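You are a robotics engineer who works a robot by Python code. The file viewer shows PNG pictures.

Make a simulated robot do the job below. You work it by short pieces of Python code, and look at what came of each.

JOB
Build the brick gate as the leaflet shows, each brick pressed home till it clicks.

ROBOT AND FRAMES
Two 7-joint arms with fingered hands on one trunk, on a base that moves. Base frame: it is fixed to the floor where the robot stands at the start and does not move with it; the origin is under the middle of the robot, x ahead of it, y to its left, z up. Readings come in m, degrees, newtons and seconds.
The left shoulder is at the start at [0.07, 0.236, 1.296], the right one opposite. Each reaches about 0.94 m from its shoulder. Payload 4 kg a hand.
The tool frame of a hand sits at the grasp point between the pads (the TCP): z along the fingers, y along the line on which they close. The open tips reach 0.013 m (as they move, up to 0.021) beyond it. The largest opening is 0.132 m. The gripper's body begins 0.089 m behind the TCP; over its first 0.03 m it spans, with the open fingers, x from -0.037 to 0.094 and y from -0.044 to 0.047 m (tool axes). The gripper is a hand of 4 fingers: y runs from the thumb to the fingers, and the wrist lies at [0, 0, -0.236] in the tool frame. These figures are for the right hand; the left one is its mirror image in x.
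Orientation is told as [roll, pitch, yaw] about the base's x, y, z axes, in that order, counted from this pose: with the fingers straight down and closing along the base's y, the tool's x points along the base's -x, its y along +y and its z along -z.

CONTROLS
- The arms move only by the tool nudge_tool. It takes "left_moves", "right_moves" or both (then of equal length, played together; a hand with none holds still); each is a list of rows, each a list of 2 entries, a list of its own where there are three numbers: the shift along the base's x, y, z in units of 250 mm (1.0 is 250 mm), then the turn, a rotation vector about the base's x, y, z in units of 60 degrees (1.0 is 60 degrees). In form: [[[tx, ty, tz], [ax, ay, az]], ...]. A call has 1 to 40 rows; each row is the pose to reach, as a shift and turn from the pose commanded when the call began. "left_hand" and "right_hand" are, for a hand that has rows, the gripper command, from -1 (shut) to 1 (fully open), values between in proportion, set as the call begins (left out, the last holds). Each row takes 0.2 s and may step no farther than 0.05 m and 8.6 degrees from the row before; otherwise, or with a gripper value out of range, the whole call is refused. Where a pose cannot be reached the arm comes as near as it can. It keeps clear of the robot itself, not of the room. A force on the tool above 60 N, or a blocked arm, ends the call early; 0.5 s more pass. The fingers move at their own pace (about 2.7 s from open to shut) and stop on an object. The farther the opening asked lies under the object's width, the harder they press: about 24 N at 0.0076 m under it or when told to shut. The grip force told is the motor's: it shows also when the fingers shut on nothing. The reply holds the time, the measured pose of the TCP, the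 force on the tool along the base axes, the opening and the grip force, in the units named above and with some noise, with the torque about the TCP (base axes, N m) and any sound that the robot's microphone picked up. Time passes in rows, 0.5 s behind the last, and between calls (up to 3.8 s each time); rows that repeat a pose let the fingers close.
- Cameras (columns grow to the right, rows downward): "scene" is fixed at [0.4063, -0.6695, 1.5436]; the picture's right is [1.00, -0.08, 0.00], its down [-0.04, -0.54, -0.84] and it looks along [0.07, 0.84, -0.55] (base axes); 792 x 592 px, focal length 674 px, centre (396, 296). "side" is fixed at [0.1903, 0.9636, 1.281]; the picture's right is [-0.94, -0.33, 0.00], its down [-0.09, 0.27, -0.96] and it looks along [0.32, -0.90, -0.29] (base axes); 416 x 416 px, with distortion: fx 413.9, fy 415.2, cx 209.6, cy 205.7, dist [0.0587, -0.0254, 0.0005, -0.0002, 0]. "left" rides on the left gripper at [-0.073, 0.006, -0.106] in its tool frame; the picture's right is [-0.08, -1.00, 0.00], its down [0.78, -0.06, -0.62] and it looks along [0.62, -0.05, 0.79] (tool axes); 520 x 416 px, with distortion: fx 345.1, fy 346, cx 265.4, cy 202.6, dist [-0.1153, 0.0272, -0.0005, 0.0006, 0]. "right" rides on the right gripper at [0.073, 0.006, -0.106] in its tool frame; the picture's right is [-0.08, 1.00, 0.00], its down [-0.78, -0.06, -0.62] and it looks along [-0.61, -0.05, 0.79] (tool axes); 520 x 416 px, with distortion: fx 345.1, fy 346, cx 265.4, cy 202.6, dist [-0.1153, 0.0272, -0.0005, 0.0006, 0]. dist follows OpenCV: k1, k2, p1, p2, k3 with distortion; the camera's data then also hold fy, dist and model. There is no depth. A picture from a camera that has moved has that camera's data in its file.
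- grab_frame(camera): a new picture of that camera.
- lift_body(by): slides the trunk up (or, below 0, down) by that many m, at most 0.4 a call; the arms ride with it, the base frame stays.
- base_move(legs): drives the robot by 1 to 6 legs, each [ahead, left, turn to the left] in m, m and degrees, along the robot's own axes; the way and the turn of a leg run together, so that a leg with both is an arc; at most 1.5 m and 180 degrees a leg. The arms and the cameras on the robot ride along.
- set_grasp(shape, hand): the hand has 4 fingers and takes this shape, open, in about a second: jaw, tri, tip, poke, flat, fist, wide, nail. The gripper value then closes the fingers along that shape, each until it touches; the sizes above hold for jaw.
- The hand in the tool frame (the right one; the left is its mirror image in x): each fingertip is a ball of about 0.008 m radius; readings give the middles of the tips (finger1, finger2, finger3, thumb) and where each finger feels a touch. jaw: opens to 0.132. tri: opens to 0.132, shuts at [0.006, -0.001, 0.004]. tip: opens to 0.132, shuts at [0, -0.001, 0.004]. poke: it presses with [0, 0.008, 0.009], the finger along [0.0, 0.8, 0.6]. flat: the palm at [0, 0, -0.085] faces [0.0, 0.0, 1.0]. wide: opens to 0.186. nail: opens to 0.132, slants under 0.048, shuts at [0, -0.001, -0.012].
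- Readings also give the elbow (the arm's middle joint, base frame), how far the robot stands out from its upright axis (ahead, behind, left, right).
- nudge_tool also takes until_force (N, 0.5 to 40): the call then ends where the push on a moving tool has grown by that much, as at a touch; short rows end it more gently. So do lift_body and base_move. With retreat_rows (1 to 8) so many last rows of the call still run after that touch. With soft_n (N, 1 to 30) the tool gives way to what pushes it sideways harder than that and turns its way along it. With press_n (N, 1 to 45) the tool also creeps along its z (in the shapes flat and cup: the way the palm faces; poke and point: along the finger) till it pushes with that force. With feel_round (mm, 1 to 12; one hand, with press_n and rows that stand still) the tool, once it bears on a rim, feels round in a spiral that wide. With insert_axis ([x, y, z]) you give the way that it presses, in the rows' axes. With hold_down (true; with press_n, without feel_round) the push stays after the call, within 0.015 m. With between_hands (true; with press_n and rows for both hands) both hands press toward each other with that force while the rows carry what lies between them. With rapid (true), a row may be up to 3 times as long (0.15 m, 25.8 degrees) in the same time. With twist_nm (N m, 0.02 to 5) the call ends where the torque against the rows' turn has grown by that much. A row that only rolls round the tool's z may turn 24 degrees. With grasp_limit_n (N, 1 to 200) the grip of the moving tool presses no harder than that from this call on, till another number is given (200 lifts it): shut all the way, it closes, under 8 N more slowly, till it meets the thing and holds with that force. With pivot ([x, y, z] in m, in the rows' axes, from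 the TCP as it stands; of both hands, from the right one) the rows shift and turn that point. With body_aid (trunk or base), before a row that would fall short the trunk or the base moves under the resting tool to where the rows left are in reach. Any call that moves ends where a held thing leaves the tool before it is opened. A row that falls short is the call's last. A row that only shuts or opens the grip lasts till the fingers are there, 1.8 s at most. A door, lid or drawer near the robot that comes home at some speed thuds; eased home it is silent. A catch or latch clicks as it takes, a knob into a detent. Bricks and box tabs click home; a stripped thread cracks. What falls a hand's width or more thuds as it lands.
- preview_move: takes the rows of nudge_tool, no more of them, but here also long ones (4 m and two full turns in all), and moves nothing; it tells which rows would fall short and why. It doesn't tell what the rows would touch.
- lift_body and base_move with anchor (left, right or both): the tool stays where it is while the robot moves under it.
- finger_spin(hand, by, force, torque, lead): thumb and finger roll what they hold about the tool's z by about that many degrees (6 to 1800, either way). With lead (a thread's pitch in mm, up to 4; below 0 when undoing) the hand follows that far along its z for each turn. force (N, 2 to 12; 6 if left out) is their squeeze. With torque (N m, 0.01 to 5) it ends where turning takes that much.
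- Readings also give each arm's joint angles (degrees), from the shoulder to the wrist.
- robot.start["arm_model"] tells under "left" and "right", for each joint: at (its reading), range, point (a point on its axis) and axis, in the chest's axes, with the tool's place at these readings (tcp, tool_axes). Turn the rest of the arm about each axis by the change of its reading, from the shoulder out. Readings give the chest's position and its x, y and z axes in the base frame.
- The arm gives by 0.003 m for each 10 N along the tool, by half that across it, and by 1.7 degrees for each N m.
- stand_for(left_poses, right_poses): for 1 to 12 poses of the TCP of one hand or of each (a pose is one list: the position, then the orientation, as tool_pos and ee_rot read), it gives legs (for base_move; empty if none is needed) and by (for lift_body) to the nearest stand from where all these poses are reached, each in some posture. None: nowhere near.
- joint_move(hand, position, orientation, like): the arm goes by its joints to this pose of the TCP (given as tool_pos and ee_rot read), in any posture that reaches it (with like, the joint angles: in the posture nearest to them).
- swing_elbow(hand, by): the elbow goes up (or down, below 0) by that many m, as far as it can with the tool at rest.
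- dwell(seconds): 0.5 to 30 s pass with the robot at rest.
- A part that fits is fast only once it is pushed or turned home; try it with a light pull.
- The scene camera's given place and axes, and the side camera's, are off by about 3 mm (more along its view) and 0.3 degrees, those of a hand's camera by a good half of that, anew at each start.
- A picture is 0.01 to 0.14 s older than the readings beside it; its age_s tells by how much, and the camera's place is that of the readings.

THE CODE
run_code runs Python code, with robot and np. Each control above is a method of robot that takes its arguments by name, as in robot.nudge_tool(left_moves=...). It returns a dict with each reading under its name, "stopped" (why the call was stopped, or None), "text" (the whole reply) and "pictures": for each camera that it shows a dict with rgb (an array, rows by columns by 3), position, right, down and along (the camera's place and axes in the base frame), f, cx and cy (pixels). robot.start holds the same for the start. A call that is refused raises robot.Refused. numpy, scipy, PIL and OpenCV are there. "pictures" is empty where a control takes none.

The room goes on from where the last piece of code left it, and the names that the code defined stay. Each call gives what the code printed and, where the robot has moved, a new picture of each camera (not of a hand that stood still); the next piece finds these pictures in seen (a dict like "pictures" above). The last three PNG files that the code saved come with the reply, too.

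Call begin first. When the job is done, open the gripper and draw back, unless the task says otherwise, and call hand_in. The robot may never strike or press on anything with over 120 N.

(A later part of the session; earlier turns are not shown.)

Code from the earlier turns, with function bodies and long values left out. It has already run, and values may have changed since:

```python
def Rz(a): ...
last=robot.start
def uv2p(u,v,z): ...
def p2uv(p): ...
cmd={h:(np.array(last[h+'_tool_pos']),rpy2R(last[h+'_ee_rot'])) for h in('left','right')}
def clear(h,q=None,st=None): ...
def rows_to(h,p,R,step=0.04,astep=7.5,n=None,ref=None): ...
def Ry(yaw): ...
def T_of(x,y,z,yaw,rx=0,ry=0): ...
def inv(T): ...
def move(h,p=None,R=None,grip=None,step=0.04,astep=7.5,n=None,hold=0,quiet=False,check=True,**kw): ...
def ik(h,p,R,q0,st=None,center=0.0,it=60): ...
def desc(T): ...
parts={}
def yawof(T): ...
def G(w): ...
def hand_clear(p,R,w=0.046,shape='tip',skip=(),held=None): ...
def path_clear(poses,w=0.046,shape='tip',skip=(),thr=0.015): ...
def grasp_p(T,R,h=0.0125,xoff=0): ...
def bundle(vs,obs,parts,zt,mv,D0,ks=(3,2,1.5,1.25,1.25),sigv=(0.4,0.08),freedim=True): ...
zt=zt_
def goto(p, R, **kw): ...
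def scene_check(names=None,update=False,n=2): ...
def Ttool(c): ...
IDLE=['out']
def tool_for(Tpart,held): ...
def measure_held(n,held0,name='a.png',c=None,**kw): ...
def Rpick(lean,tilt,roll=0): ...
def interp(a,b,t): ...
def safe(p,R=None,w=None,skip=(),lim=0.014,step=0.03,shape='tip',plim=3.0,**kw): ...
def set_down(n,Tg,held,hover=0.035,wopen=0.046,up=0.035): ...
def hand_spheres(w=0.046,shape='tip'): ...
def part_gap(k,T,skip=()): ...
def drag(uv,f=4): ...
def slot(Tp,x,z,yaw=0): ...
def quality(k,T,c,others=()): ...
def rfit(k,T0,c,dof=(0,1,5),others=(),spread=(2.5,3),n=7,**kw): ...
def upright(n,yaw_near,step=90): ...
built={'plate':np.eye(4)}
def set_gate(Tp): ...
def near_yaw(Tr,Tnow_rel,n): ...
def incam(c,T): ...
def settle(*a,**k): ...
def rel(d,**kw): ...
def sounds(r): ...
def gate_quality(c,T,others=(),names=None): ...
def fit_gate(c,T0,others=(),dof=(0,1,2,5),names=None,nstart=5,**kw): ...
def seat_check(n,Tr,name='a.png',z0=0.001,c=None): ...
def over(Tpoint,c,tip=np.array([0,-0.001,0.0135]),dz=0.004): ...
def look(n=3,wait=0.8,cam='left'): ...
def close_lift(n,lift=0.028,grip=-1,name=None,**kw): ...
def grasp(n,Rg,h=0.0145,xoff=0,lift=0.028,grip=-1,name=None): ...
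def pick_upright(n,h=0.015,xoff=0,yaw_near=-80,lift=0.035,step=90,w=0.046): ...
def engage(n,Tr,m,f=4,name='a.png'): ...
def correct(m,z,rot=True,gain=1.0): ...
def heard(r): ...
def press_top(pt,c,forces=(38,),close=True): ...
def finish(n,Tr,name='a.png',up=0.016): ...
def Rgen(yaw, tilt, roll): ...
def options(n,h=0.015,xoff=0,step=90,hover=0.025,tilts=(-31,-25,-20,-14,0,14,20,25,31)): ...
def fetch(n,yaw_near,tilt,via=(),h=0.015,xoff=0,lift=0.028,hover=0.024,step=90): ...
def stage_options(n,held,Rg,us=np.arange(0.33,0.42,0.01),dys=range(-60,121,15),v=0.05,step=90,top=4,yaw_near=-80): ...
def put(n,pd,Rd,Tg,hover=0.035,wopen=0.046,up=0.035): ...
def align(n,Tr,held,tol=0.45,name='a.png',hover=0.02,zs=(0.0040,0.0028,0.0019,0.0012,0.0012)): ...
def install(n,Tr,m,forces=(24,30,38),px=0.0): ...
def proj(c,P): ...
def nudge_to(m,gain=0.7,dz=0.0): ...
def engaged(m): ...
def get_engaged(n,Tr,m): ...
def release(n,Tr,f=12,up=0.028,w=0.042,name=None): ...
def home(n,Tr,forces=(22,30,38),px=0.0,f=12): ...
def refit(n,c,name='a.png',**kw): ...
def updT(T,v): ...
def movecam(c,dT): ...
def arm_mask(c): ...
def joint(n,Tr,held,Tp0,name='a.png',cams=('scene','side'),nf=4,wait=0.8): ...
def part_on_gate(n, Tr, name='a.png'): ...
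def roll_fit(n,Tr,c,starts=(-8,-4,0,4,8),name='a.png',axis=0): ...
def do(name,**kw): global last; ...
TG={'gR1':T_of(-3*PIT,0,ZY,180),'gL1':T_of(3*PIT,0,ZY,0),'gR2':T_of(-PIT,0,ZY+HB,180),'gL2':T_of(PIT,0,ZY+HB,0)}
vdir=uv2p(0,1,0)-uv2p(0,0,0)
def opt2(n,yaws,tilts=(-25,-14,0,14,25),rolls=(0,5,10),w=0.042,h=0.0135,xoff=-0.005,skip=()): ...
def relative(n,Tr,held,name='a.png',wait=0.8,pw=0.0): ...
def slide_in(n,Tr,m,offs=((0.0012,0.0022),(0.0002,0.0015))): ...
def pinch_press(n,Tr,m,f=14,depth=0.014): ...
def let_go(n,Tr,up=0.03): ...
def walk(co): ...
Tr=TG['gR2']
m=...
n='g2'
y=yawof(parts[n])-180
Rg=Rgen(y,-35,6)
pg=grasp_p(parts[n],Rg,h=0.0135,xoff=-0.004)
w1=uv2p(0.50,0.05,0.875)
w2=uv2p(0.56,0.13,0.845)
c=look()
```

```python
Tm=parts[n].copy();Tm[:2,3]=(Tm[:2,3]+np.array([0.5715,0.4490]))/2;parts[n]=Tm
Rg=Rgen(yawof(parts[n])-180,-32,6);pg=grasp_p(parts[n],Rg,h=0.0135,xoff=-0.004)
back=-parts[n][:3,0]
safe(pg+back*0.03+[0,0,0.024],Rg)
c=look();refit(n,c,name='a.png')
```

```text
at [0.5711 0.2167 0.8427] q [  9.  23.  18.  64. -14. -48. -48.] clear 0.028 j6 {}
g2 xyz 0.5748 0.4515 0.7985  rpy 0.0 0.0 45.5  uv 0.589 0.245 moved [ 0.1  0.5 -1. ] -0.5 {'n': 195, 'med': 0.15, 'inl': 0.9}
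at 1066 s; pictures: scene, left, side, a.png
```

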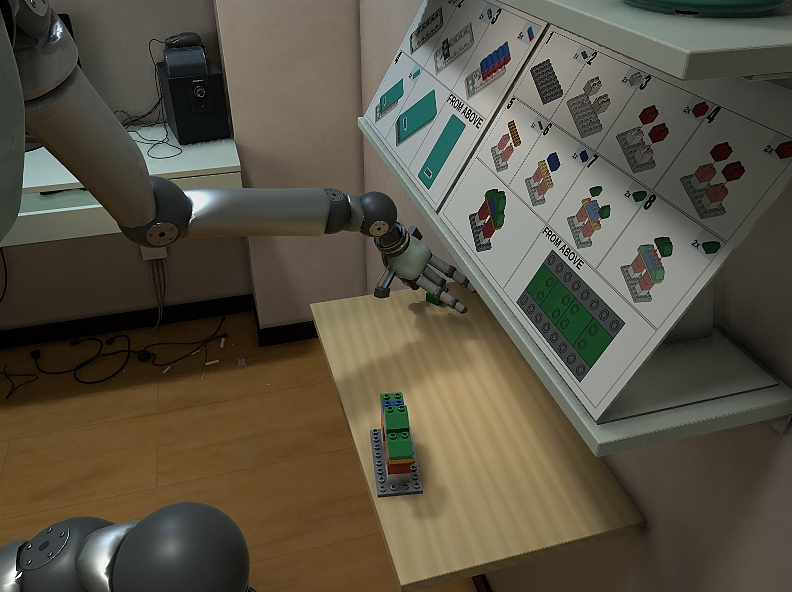

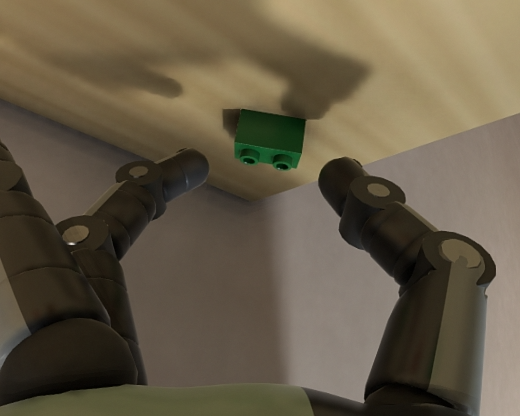

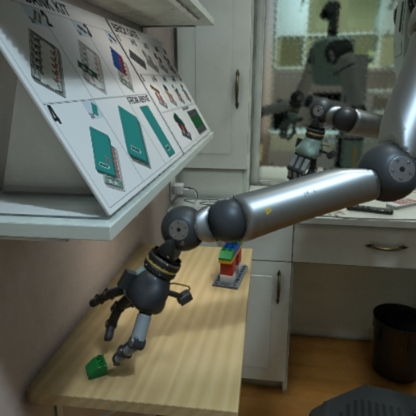

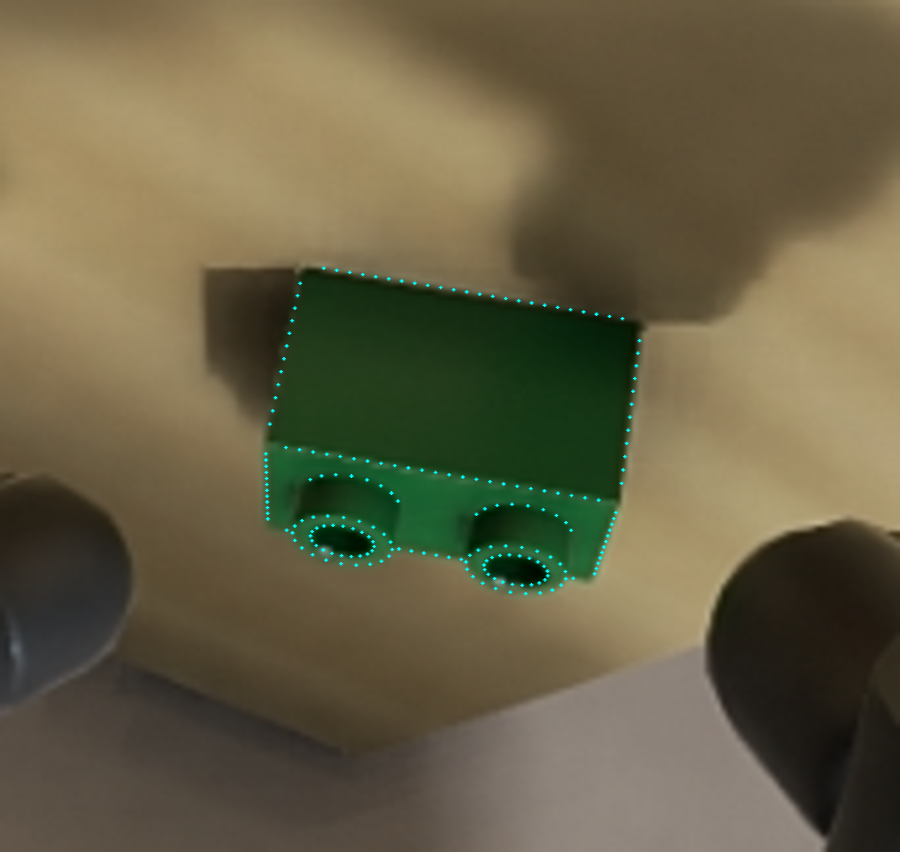

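```python
Rg=Rgen(yawof(parts[n])-180,-32,5);pg=grasp_p(parts[n],Rg,h=0.0138,xoff=-0.005)
safe(pg+[0,0,0.008],Rg,skip=(n,),step=0.008,until_force=4)
held=grasp(n,Rg,h=0.0138,xoff=-0.005,lift=0.012,name='a.png');print(clear('left'))
```

```text
at [0.587  0.2372 0.8216] q [ 16.  25.  14.  52. -10. -42. -51.] clear 0.043 j6 {}
grasp clearance {'table': -0.2}
touch 0.0014712165962696977 [None, None, None, [-0.0059, -0.0356, 0.014]]
w 0.0282 gf 10.9 F [0.1, 0.2, -0.9] [None, [0.0001, 0.0145, 0.0036], None, [-0.0004, -0.0169, 0.0045]]
held g2 xyz 0.5729 0.4524 0.8130  rpy -0.5 -0.9 46.5  uv 0.590 0.243 {'n': 153, 'med': 0.13, 'inl': 0.95} in tool [-3.6 -1.7 19.2] change [ 0.3 -1.9 -0.5] [ 0.1  1.1 -1. ]
{'j6': 0.033, 'j5': 0.047, 'fore': 0.063, 'body': 0.066, 'cam': 0.201}
at 1075 s; pictures: scene, left, side, a.png
```

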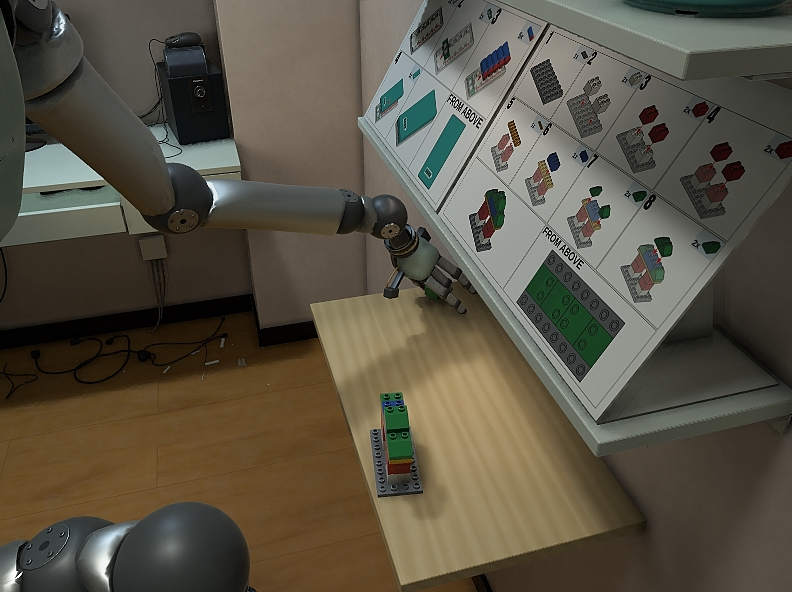

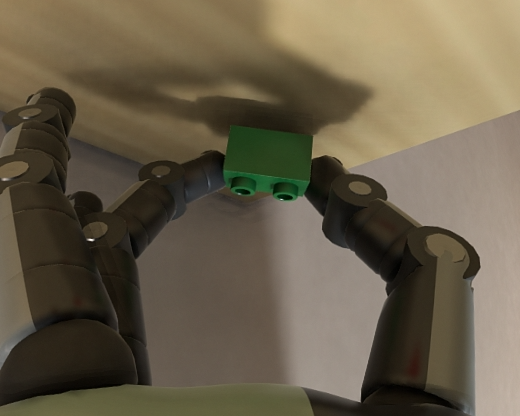

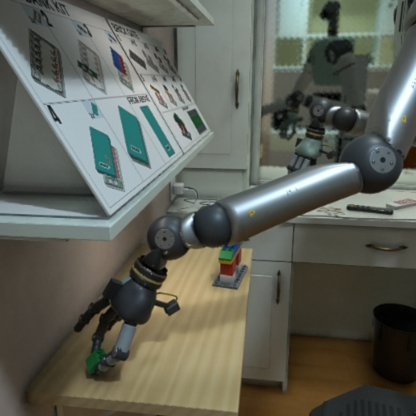

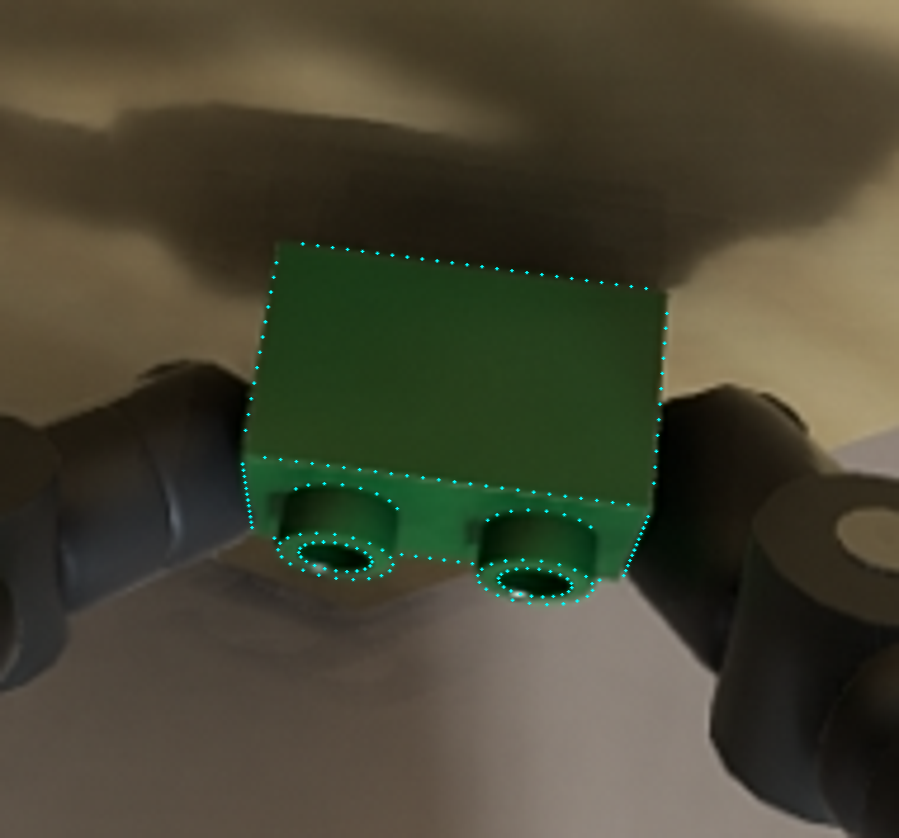

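```python
print(last['left_gripper_force'],last['left_gripper_width'])
IDLE[0]='in'
safe(uv2p(0.57,0.16,0.838),step=0.02)
safe(uv2p(0.53,0.065,0.85),step=0.02)
held,c=measure_held(n,held,None)
Tg=T_of(*uv2p(0.53,0.055,zt),95);pd,Rd=tool_for(Tg,held)
print({k:round(v*1000) for k,v in hand_clear(pd,Rd).items() if v<0.08},ik('left',pd,Rd,last['left_joint angles']))
c=put(n,pd,Rd,Tg,hover=0.03,wopen=0.044,up=0.035)
```

```text
11.1 0.0282
at [0.5696 0.1615 0.8379] q [ -1.  22.  19.  76. -14. -50. -45.] clear 0.067 j6 {'table': 14.0}
at [0.5307 0.065  0.849 ] q [-18.  16.  22.  96. -12. -53. -43.] clear 0.138 body {}
held g2 xyz 0.4150 0.3654 0.8300  rpy -0.6 -1.0 46.2  uv 0.536 0.071 {'n': 152, 'med': 0.15, 'inl': 0.9} in tool [-3.4 -1.6 19.4] change [0.2 0.1 0.2] [-0.2  0.2  0.2]
{'table': 0} (array([ -1.7202,  19.3321,  -6.5718,  79.4783,  45.969 , -72.4703, -32.6622]), np.float64(4.6672551367839914e-11), np.float64(38.03104689930435))
at [0.5228 0.0553 0.8486] q [ -4.  26. -11.  87.  44. -80. -27.] clear 0.076 j6 {}
touch at [ 0.7 -1.1 -0.9] [0.2, -0.3, 0.4] True
0.0469 [-1.9, -0.7, 4.5] []
g2 xyz 0.4018 0.3553 0.7985  rpy 0.0 0.0 95.0  uv 0.529 0.056 moved [ 1.6 -1.1 -1.1] -0.0 {'n': 195, 'med': 0.16, 'inl': 0.93}
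at 1091 s; pictures: scene, left, side
```

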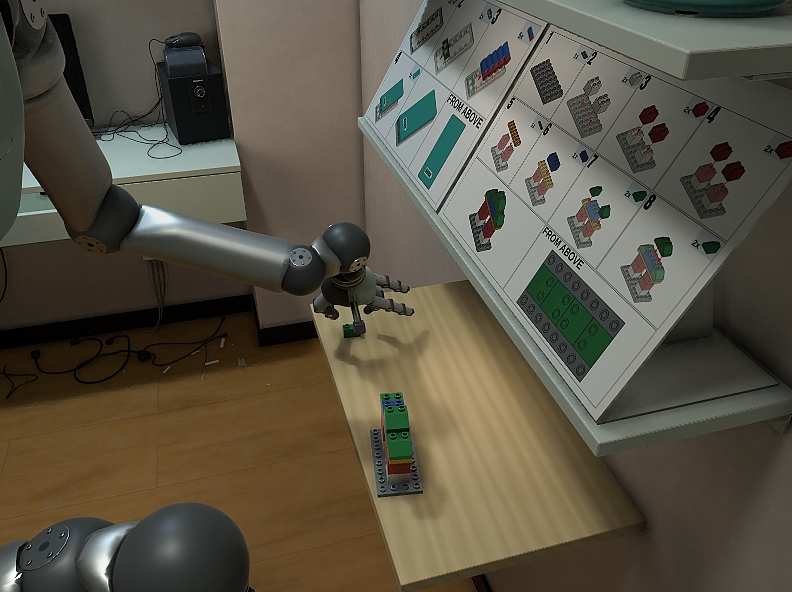

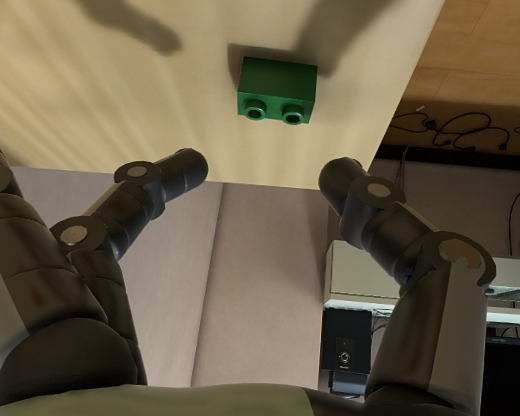

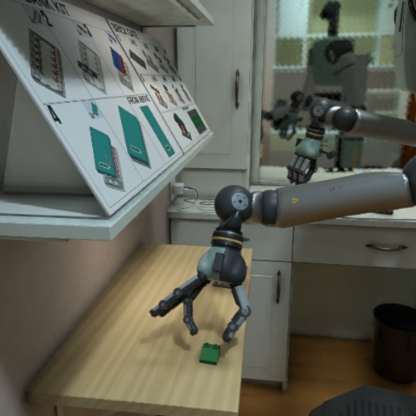

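```python
held=pick_upright(n,h=0.0115,xoff=-0.004,yaw_near=-85,step=180,w=0.044)
c=look();held,c=measure_held(n,held,'a.png',c=c);print(last['left_gripper_force'])
```

```text
at [0.5261 0.0541 0.8548] q [  8.   7.  34.  83.  20. -93. -51.] clear 0.038 j6 {}
g2 xyz 0.4017 0.3543 0.7988  rpy 0.0 0.0 94.8  uv 0.528 0.056 moved [-0.1 -1.  -0.8] -0.2 {'n': 259, 'med': 0.12, 'inl': 0.95}
grasp clearance {'table': 3.0}
w 0.0293 gf 23.8 F [-1.8, -0.1, 3.1] [None, [0.0003, 0.0148, 0.0043], None, [0.0005, -0.0185, 0.004]]
held g2 xyz 0.3994 0.3554 0.8341  rpy 0.5 -0.0 94.7  uv 0.529 0.054 {'n': 206, 'med': 0.12, 'inl': 0.97} in tool [ 3.8 -0.8 15.1] change [-0.2 -1.8 -0.4] [0.6 0.2 0.1]
held g2 xyz 0.3995 0.3554 0.8341  rpy 0.5 -0.1 94.7  uv 0.529 0.054 {'n': 208, 'med': 0.12, 'inl': 0.97} in tool [ 3.8 -0.8 15.1] change [ 0. -0.  0.] [-0.  0. -0.]
24.0
at 1102 s; pictures: scene, left, side, a.png
```

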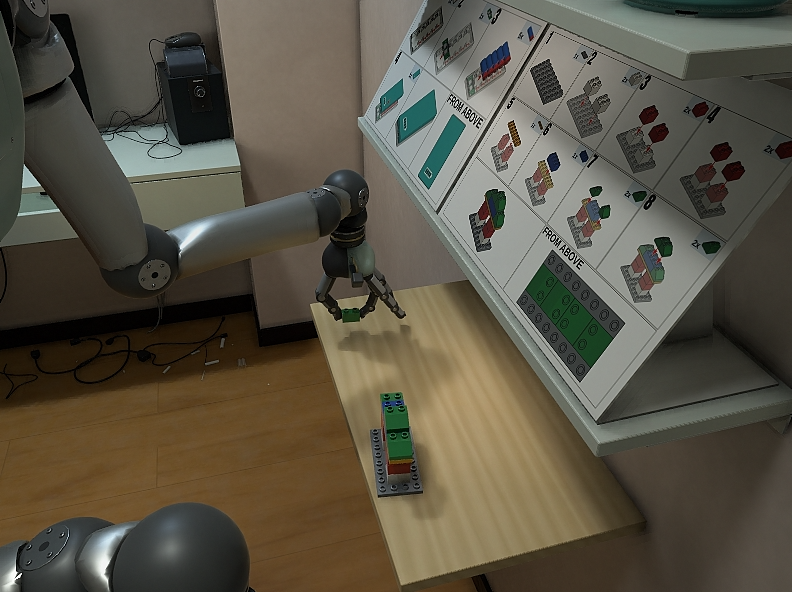

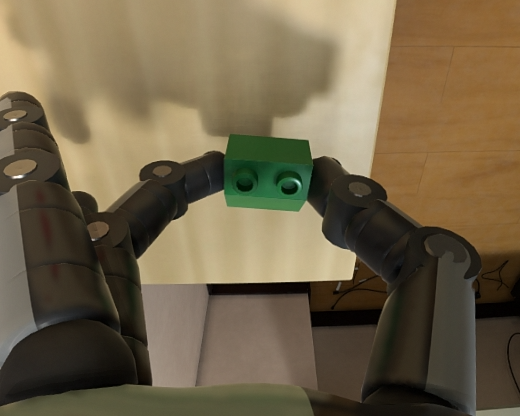

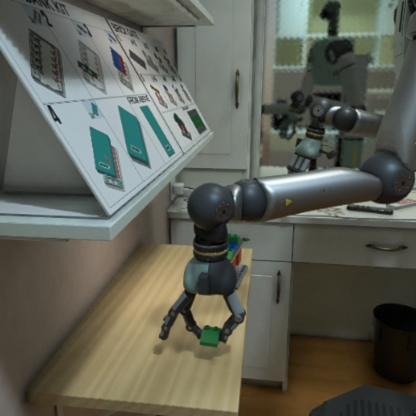

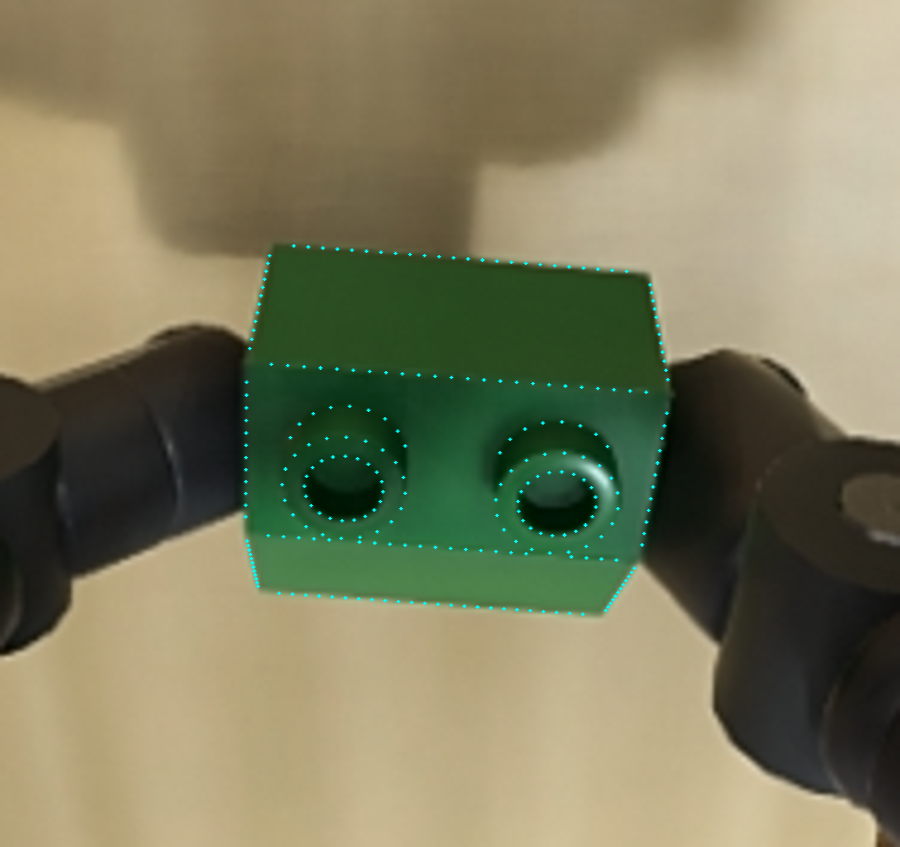

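```python
IDLE[0]='in';Tr=TG['gL2'];Trb=Tr@T_of(0.007,0,0,0)
pd,Rd=tool_for(parts['plate']@Trb,held);print(p2uv(pd))
safe(uv2p(0.40,0.045,pd[2]+0.022),Rd)
safe(uv2p(0.27,0.048,pd[2]+0.022),Rd)
held,c=measure_held(n,held,None)
m=align(n,Trb,held,0.7,hover=0.02,zs=(0.0045,0.0035))
```

```text
[0.2152 0.0512 0.9034]
at [0.396  0.0466 0.9272] q [   0.    8.   13.  104.   26. -107.  -37.] clear 0.041 body {}
at [0.2679 0.047  0.9253] q [   2.    7.   -6.  104.   27. -106.  -18.] clear 0.039 body {}
held g2 xyz 0.4434 0.1017 0.9089  rpy 0.4 -0.4 92.7  uv 0.272 0.047 {'n': 213, 'med': 0.15, 'inl': 0.94} in tool [ 3.9 -0.8 15.1] change [ 0.1  0.  -0.1] [0.2 0.2 0. ]
seat clearance {'blue': 7.3, 'g1': 11.6, 'g4': 13.7}
at [0.2133 0.0509 0.9258] q [   4.    6.  -13.  103.   27. -106.  -12.] clear 0.035 body {'g4': 13.1}
off mm [ 0.45 -0.23 13.83] deg [ 0.1  0.1 -0.2] | in-hand [-0.1  0.  -0.1] 0.94 | gate [0.1957 0.0477 0.8002] 92.7 0.83 F [-0.35, -0.19, -0.09]
  asked (plate axes) [-0.42  0.21 -5.13] [0.0, -1.2, -0.3] None
off mm [ 0.28 -0.16  9.11] deg [-0.  -0.1 -0.2] | in-hand [ 0.  0. -0.] 0.94 | gate [0.1968 0.0487 0.8001] 92.7 0.81 F [-0.17, 0.22, -0.3]
  asked (plate axes) [-0.18  0.1  -1.41] [0.0, -0.9, 0.5] None
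off mm [ 0.31 -0.11  7.41] deg [-0.  -0.2 -0.2] | in-hand [ 0.1  0.  -0. ] 0.94 | gate [0.1958 0.0462 0.7997] 92.7 0.79 F [-0.04, 0.18, -0.13]
at 1115 s; pictures: scene, left, side, a.png
```

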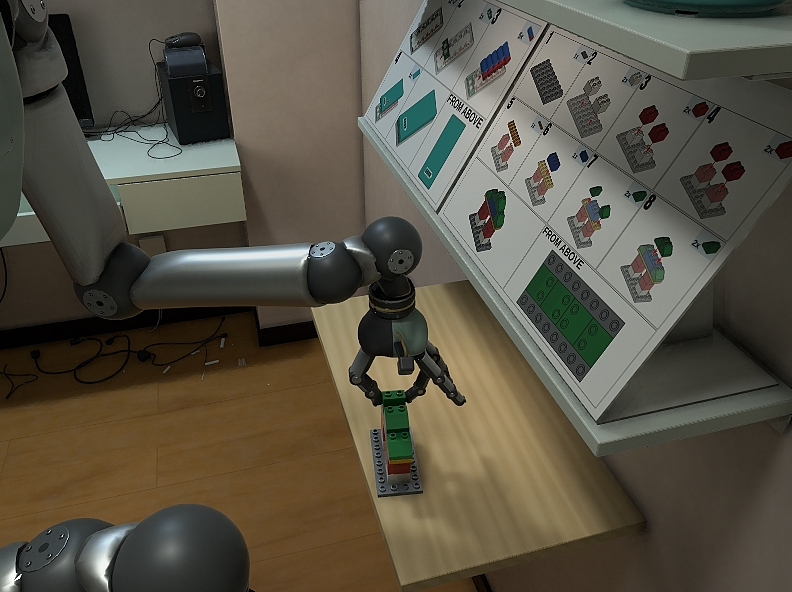

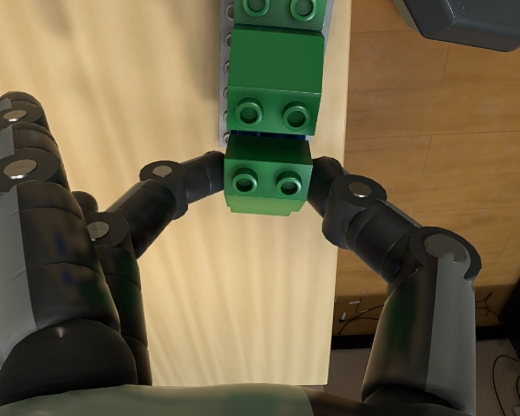

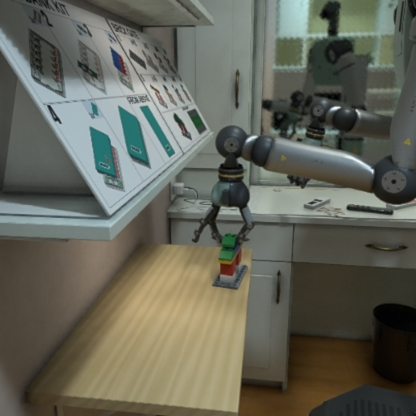

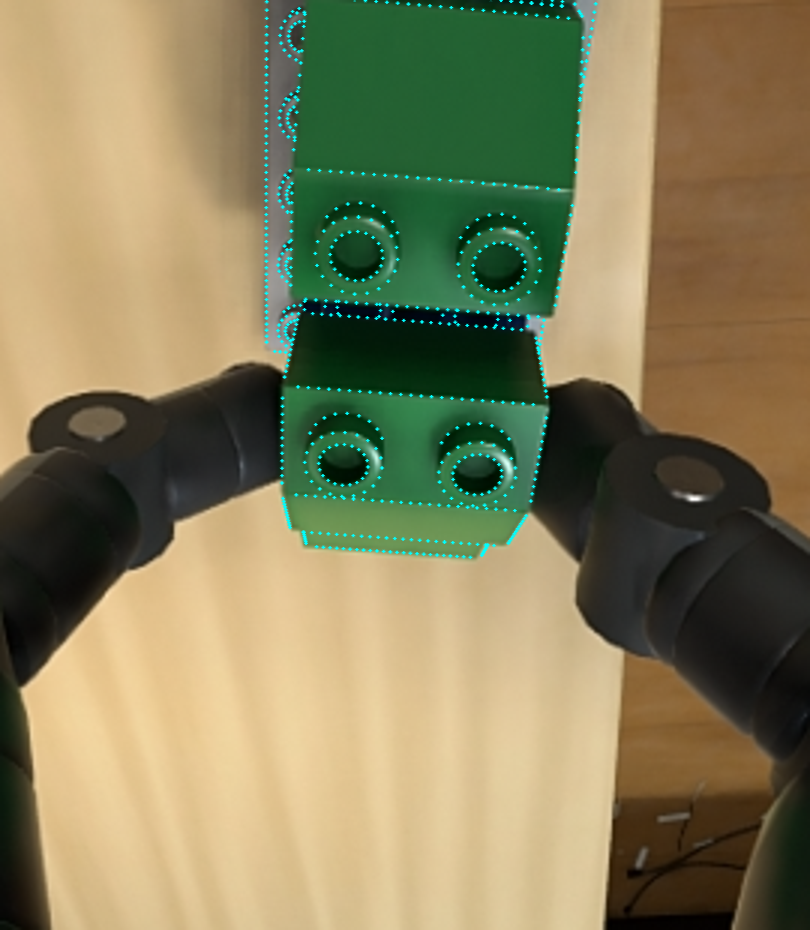

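```python
m=slide_in(n,Tr,m,offs=((0.0022,0.0028),(0.0011,0.0022),(0.0003,0.0017)))
if abs(m['off'][0]-0.2)>0.45 or abs(m['off'][1])>0.4:
    m['off'][0]-=0.2;nudge_to(m,0.75,0.0);m=relative(n,Tr,m['held'],None)
m=get_engaged(n,Tr,m);print(engaged(m))
```

```text
asked (plate axes) [-4.6   0.1  -0.41] [-0.6, 0.2, 0.0] None
off mm [2.53 0.27 6.88] deg [0.1 0.1 0.1] | in-hand [-0.1 -0.  -0. ] 0.91 | gate [0.1947 0.0473 0.8009] 92.5 0.76 F [0.25, 0.02, -0.01]
  asked (plate axes) [-1.29 -0.24 -0.47] [-0.5, 0.7, 0.0] None
off mm [ 1.87 -0.72  6.42] deg [0.1 0.  0.1] | in-hand [0.1 0.  0.1] 0.92 | gate [0.1968 0.0464 0.8004] 92.5 0.75 F [0.05, 0.0, -0.13]
  asked (plate axes) [-1.18  0.54 -0.51] [0.5, -0.8, 0.6] None
off mm [-0.    0.54  6.75] deg [0.1 0.1 0.1] | in-hand [-0. -0. -0.] 0.93 | gate [0.1954 0.0466 0.8002] 92.5 0.79 F [0.14, 0.13, -0.05]
  shift [ 0.15 -0.41] 0.0 None
off mm [ 0.82 -0.52  6.02] deg [0.1 0.  0.1] | in-hand [0. 0. 0.] 0.92 | gate [0.1962 0.047  0.8002] 92.4 0.8 F [0.05, -0.07, -0.22]
  down: stop True [-0.4, -0.7, -0.2] []
off mm [ 0.48 -0.07  2.95] deg [-0.  -1.4  0. ] | in-hand [ 0.3  0.1 -0. ] 0.92 | gate [0.196  0.047  0.8008] 92.4 0.78 F [-0.4, -0.22, 0.03]
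True
at 1125 s; pictures: scene, left, side, a.png, b.png
```

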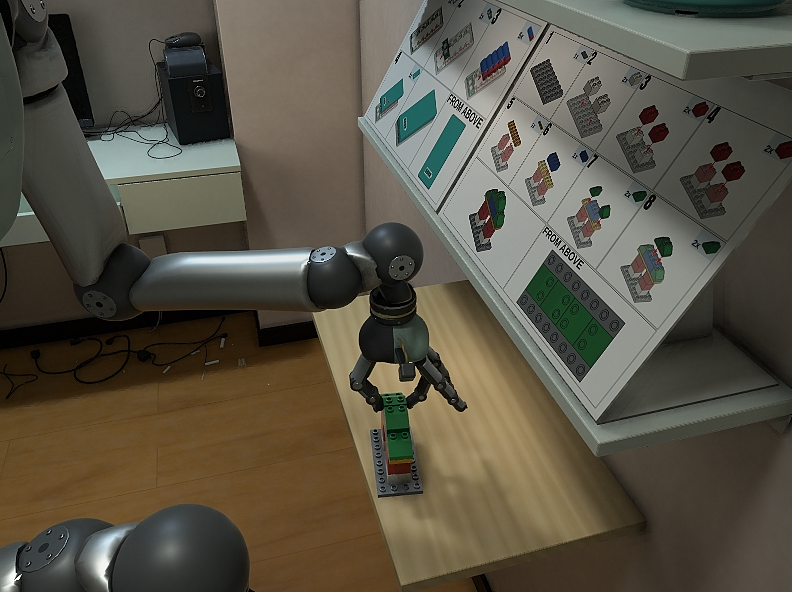

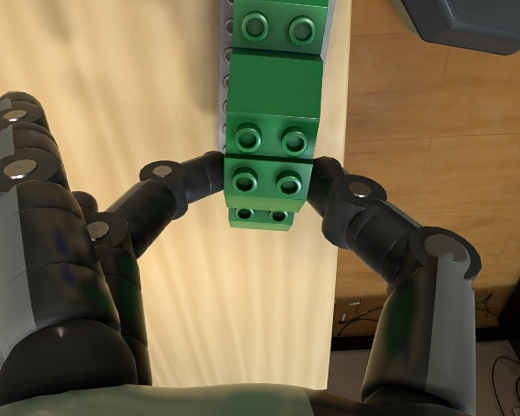

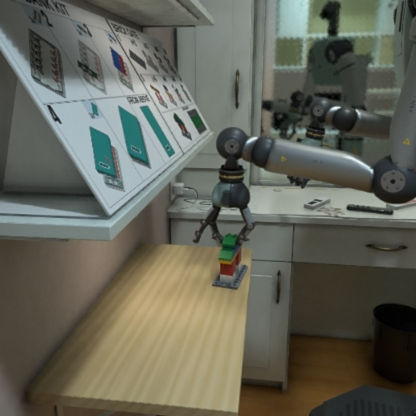

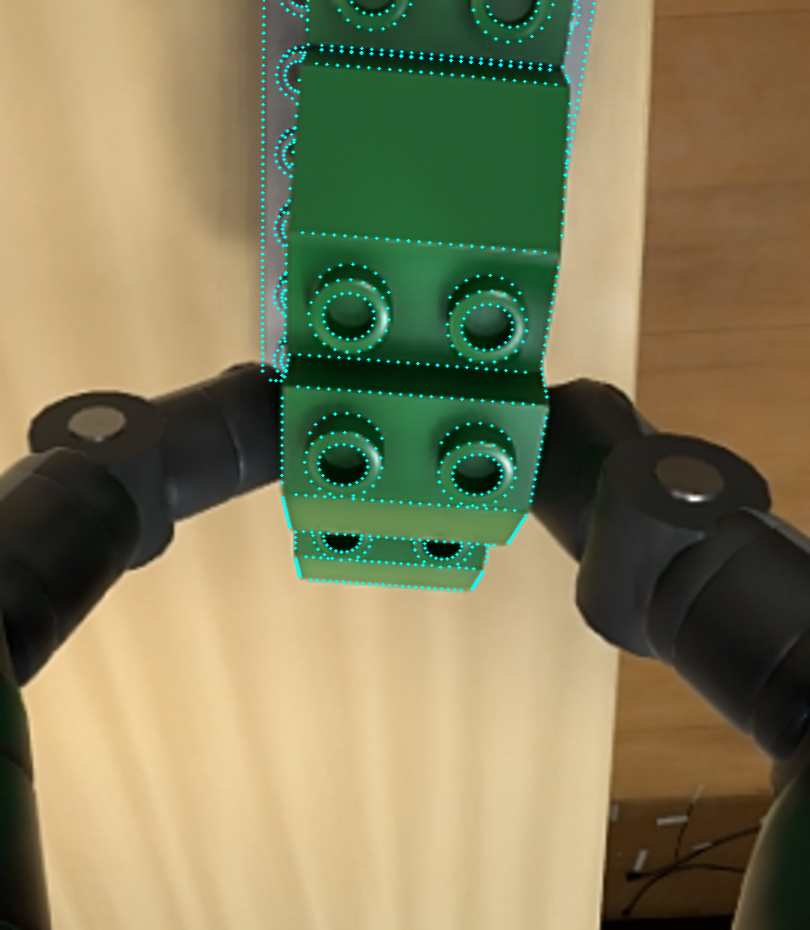

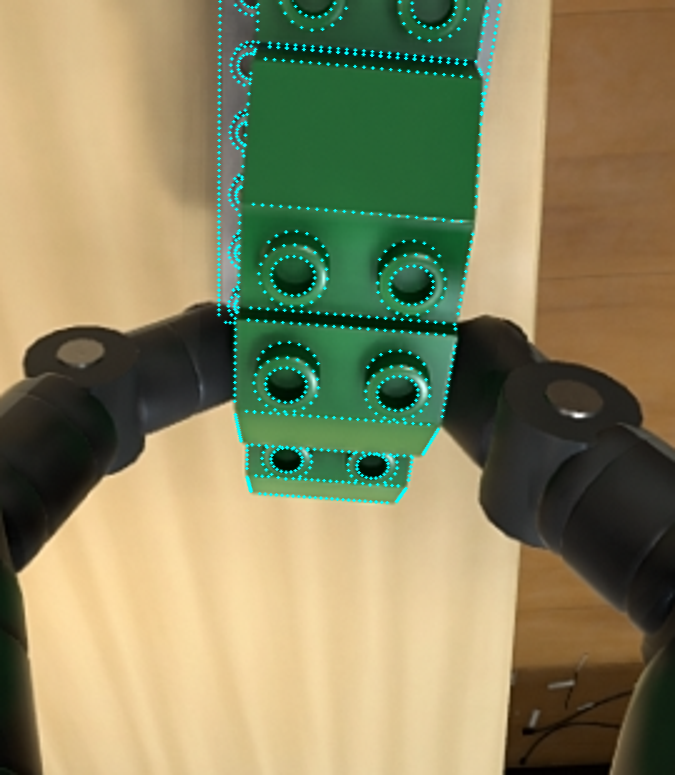

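```python
m=pinch_press(n,Tr,m,14)
if not m['click'] and m['off'][2]<1.5: m=pinch_press(n,Tr,m,19,depth=0.016)
```

```text
SOUND (1128.8, 'nudge_tool', 'heard: click')
press 14 True [0.5, 1.4, 2.7] 0.0286
off mm [ 0.65 -0.06 -0.5 ] deg [-0.2 -0.3  0.1] | in-hand [-0.   0.1 -0.1] 0.92 | gate [0.1957 0.0479 0.7993] 92.5 0.82 F [1.21, -0.19, 2.54]
at 1130 s; pictures: scene, left, side, a.png
```

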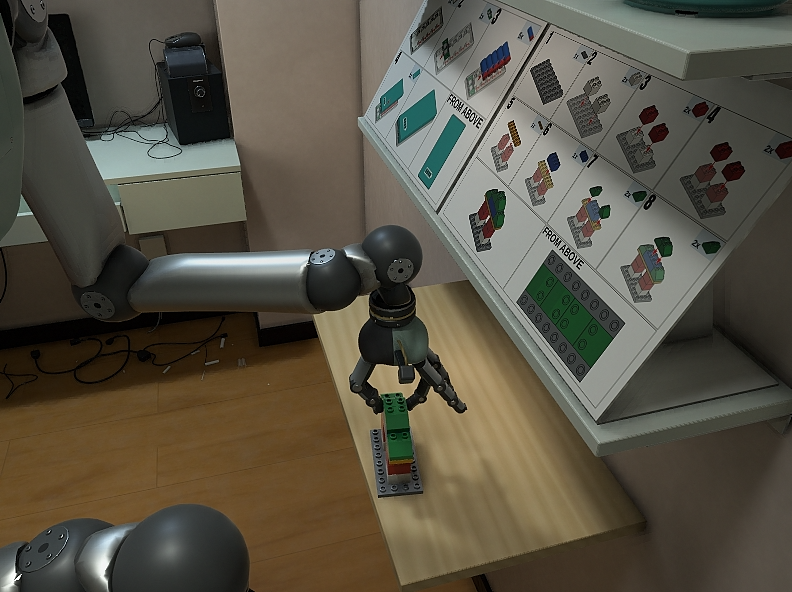

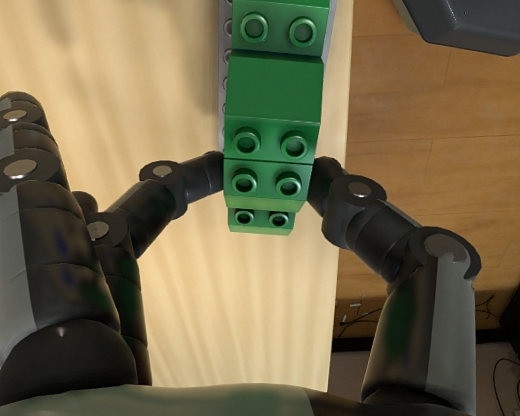

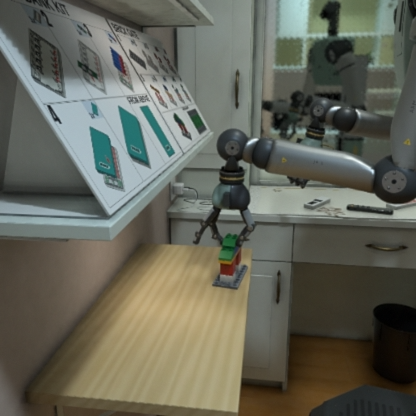

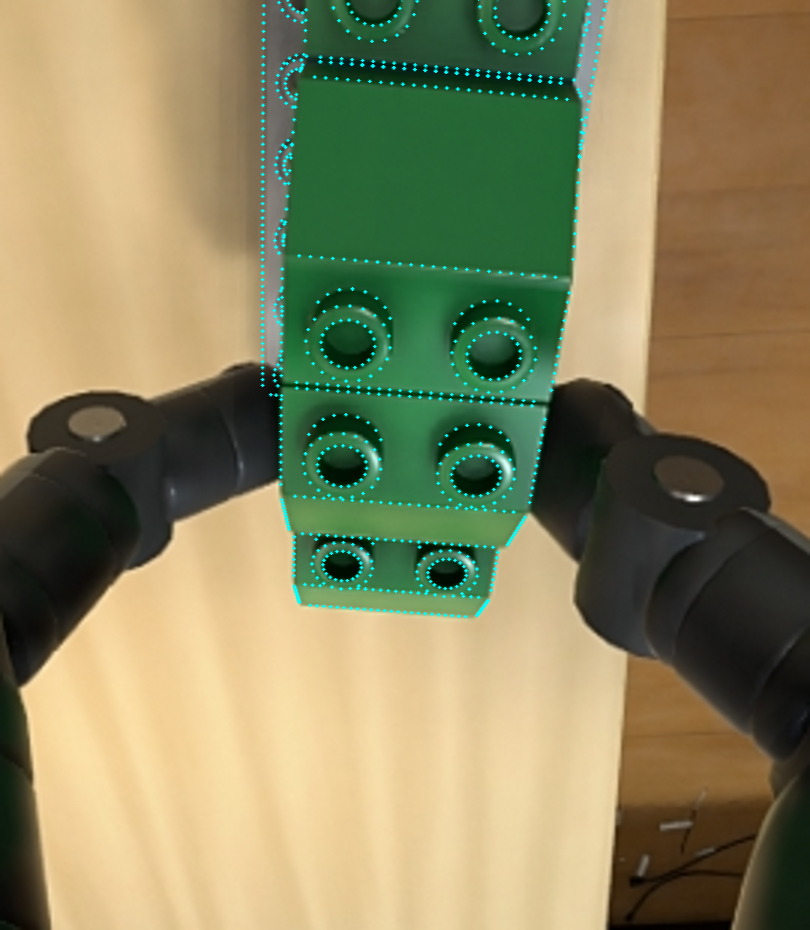

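```python
let_go(n,Tr,up=0.026)
Tp=parts['plate'];R=Ry(yawof(Tp)-180);pg=grasp_p(parts['blue'],R,h=0.011);IDLE[0]='in'
print(path_clear([(np.r_[pg[:2],cmd['left'][0][2]],R),(pg,R)],w=0.046,skip=('blue',)),path_clear([(pg,R),(pg,R)],w=0.030,skip=('blue',)))
move('left',np.r_[pg[:2],cmd['left'][0][2]],R,grip=G(0.048),hold=2,quiet=True,check=False)
r=move('left',pg+[0,0,0.003],R,step=0.003,until_force=4,check=False)
c=look();Tq,inf=fit_gate(c,parts['plate']);print(desc(Tq),inf,'pinch in blue',((inv(Tq@built['blue'])@np.r_[cmd['left'][0]+cmd['left'][1]@np.array([0,0.0,0.004]),1])[:3]*1000).round(1))
```

```text
open [-0.2, -0.3, -0.3] 0.0428
g2 off mm [ 0.49 -0.1  -0.32] deg [-0.3 -0.4  0. ] {'n': 212, 'med': 0.17, 'inl': 0.84} gate xyz 0.4592 0.0277 0.8002  rpy 0.0 0.0 92.5  uv 0.196 0.048 {'n': 847, 'med': 0.2, 'inl': 0.78}
{'yel': 7.4, 'g4': 6.3, 'g2': 6.3} {'r4': 12.9, 'r1': 12.9, 'yel': 0.6, 'g4': 1.8, 'g2': 1.8}
left t 1138.9 pos [0.4593, 0.0272, 0.8869] rot [-0.1, 0.3, -87.4] F [-0.7, 0.2, -0.3] w 0.0459 gf 0.2 stop None
   err mm [ 1.1 -0.4 -0.1] deg [0.3 0.1 0.1] q [4.3, 3.9, -14.6, 96.4, 26.1, -100.8, -9.9] {'j6': 0.04, 'j5': 0.108, 'fore': 0.131, 'body': 0.04, 'cam': 0.121}
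xyz 0.4592 0.0266 0.8001  rpy 0.0 0.0 92.6  uv 0.195 0.048 {'n': 964, 'med': 0.19, 'inl': 0.76} pinch in blue [ 0.5  0.4 14.7]
at 1140 s; pictures: scene, left, side, a.png
```

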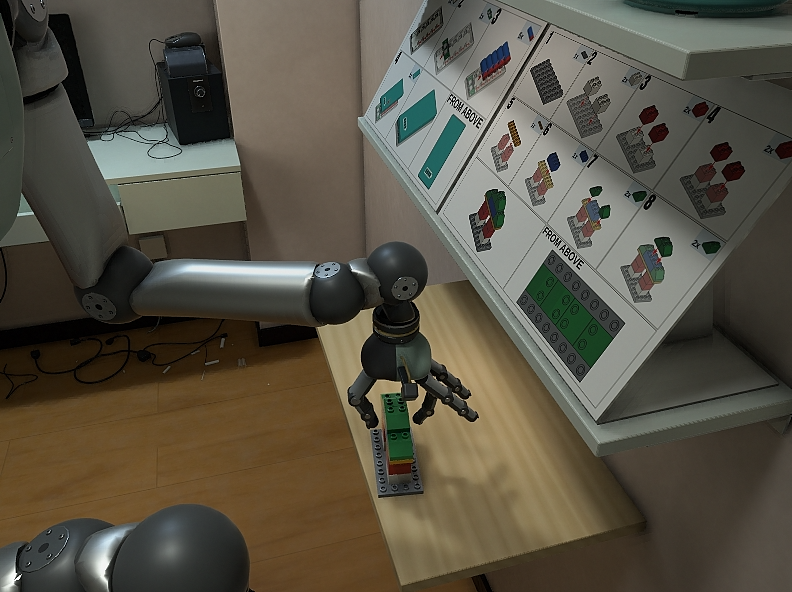

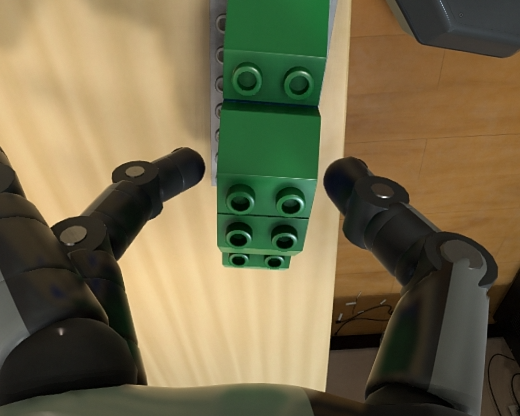

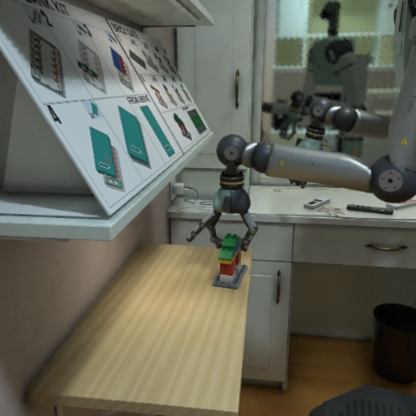

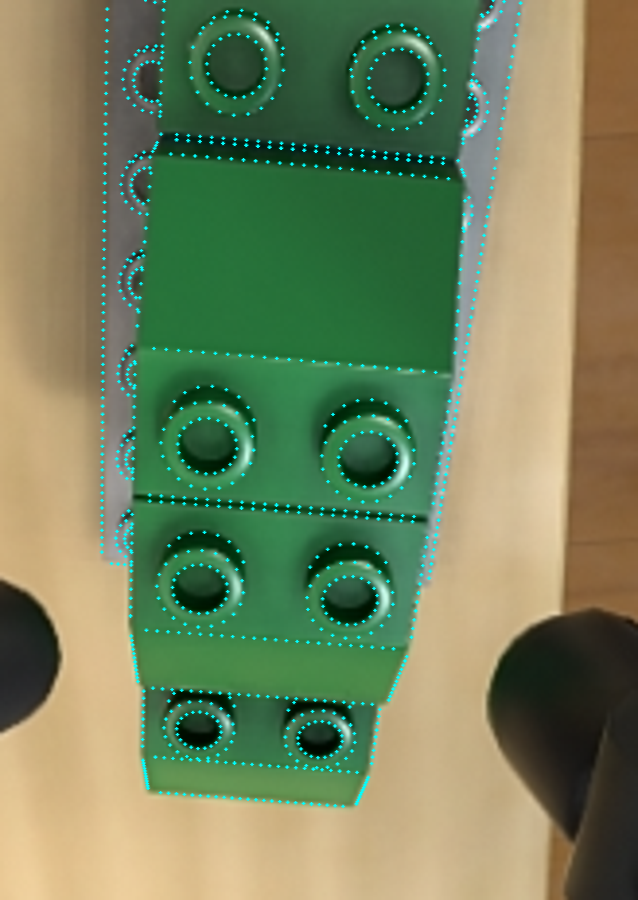

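```python
rel([0,0,-0.003],step=0.001,quiet=True,until_force=4)
r=move('left',grip=-1,hold=6,quiet=True);print(r['left_gripper_width'],r['left_gripper_force'],r['left_force'],r.get('left_touch'))
c=look();Tq0,inf=fit_gate(c,Tq,dof=range(6));hg=inv(Ttool(c))@Tq0;print(desc(Tq0),inf)
r=rel([0,0,0.006],step=0.001,quiet=True,until_force=6);assert not r['stopped']
c=look();print('F',last['left_mean force']);Tq1,inf=fit_gate(c,Ttool(c)@hg,dof=range(6));hg1=inv(Ttool(c))@Tq1;print(desc(Tq1),inf,((hg1-hg)[:3,3]*1000).round(2))
assert Tq1[2,3]>zt+0.003 and inf['inl']>0.7
r=move('left',cmd['left'][0]+vdir*0.018,Rz(7)@cmd['left'][1],step=0.002,astep=1,quiet=True,until_force=4,check=False);print(r['stopped'],clear('left'))
c=look();Tq1,inf=fit_gate(c,Ttool(c)@hg1,dof=range(6));print(desc(Tq1),inf)
r=rel([0,0,-0.011],step=0.0008,quiet=True,until_force=3);print(bool(r['stopped']),r['left_force'])
c=look();Tq1,inf=fit_gate(c,Ttool(c)@hg1,dof=range(6));print(desc(Tq1),inf,last['left_mean force'])
```

```text
0.0258 24.0 [0.9, 0.4, 0.4] [None, [-0.0009, 0.015, 0.0058], None, [-0.0005, -0.0169, 0.0021]]
xyz 0.4573 0.0269 0.8007  rpy 0.7 0.0 92.5  uv 0.196 0.046 {'n': 890, 'med': 0.18, 'inl': 0.76}
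F [-0.01, 0.12, -1.02]
xyz 0.4579 0.0267 0.8049  rpy 0.8 0.0 92.7  uv 0.195 0.046 {'n': 895, 'med': 0.2, 'inl': 0.75} [-0.01 -0.1   0.01]
None {'j6': 0.021, 'j5': 0.089, 'fore': 0.112, 'body': 0.022, 'cam': 0.102}
xyz 0.4746 0.0307 0.8059  rpy 1.0 -0.0 99.8  uv 0.196 0.064 {'n': 892, 'med': 0.21, 'inl': 0.74}
True [0.7, -0.4, -0.1]
xyz 0.4734 0.0303 0.7999  rpy 0.5 0.1 99.8  uv 0.196 0.062 {'n': 904, 'med': 0.21, 'inl': 0.77} [0.25, -0.34, 0.24]
at 1153 s; pictures: scene, left, side
```

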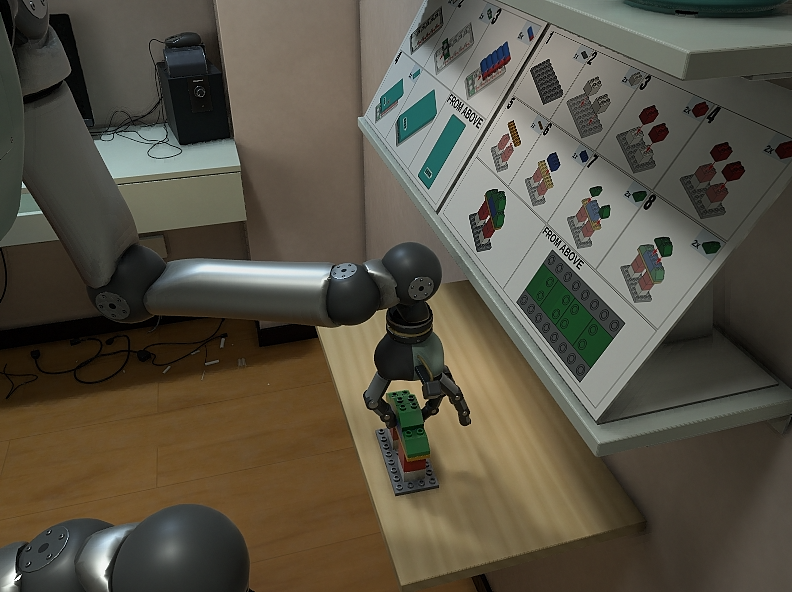

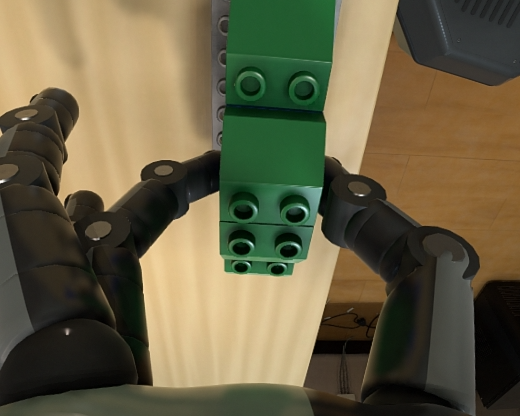

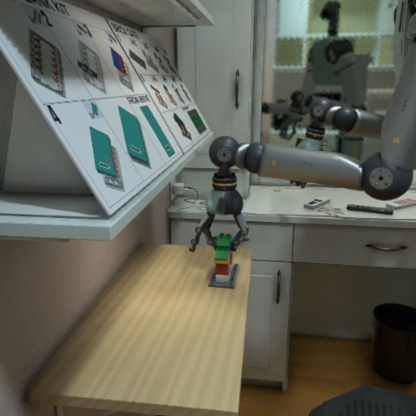

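```python
r=move('left',grip=G(0.05),hold=6,quiet=True);print(r['left_gripper_width'],r['left_force'])
r=rel([0,0,0.052],step=0.006,quiet=True,until_force=4);print(r['stopped'],clear('left'))
c=look();Tq,inf=fit_gate(c,T_of(*Tq1[:2,3],zt,yawof(Tq1)));print(desc(Tq),inf);Tq[2,3]=zt;set_gate(Tq)
IDLE[0]='out'
safe(uv2p(0.21,-0.03,0.945),step=0.015)
Rv1=Rgen(-169,-25,0);pv=uv2p(0.2,-0.075,0.87)
print(path_clear([cmd['left'],(uv2p(0.22,-0.07,0.94),Rv1),(pv,Rv1)],thr=0.05))
print(robot.preview_move(left_moves=rows_to('left',uv2p(0.22,-0.07,0.94),Rv1))['text'])
```

```text
0.0504 [0.6, -0.1, -0.1]
None {'j6': 0.035, 'j5': 0.089, 'fore': 0.111, 'body': 0.018, 'cam': 0.069}
xyz 0.4756 0.0309 0.8016  rpy 0.0 0.0 99.4  uv 0.196 0.065 {'n': 1160, 'med': 0.19, 'inl': 0.8}
at [ 0.212  -0.0298  0.9447] q [  -5.   13.  -20.  118.   29. -111.    3.] clear 0.115 body {'g4': 14.2, 'g2': 14.0}
{'g4': 30.9, 'g2': 31.1}
every row is in reach
left fingertips at the last pose, as now bent (base frame): [[0.334, -0.076, 0.941], [0.349, -0.003, 0.934], [0.375, -0.067, 0.959], [0.335, 0.063, 0.936]]
at 1162 s; pictures: scene, left, side
```

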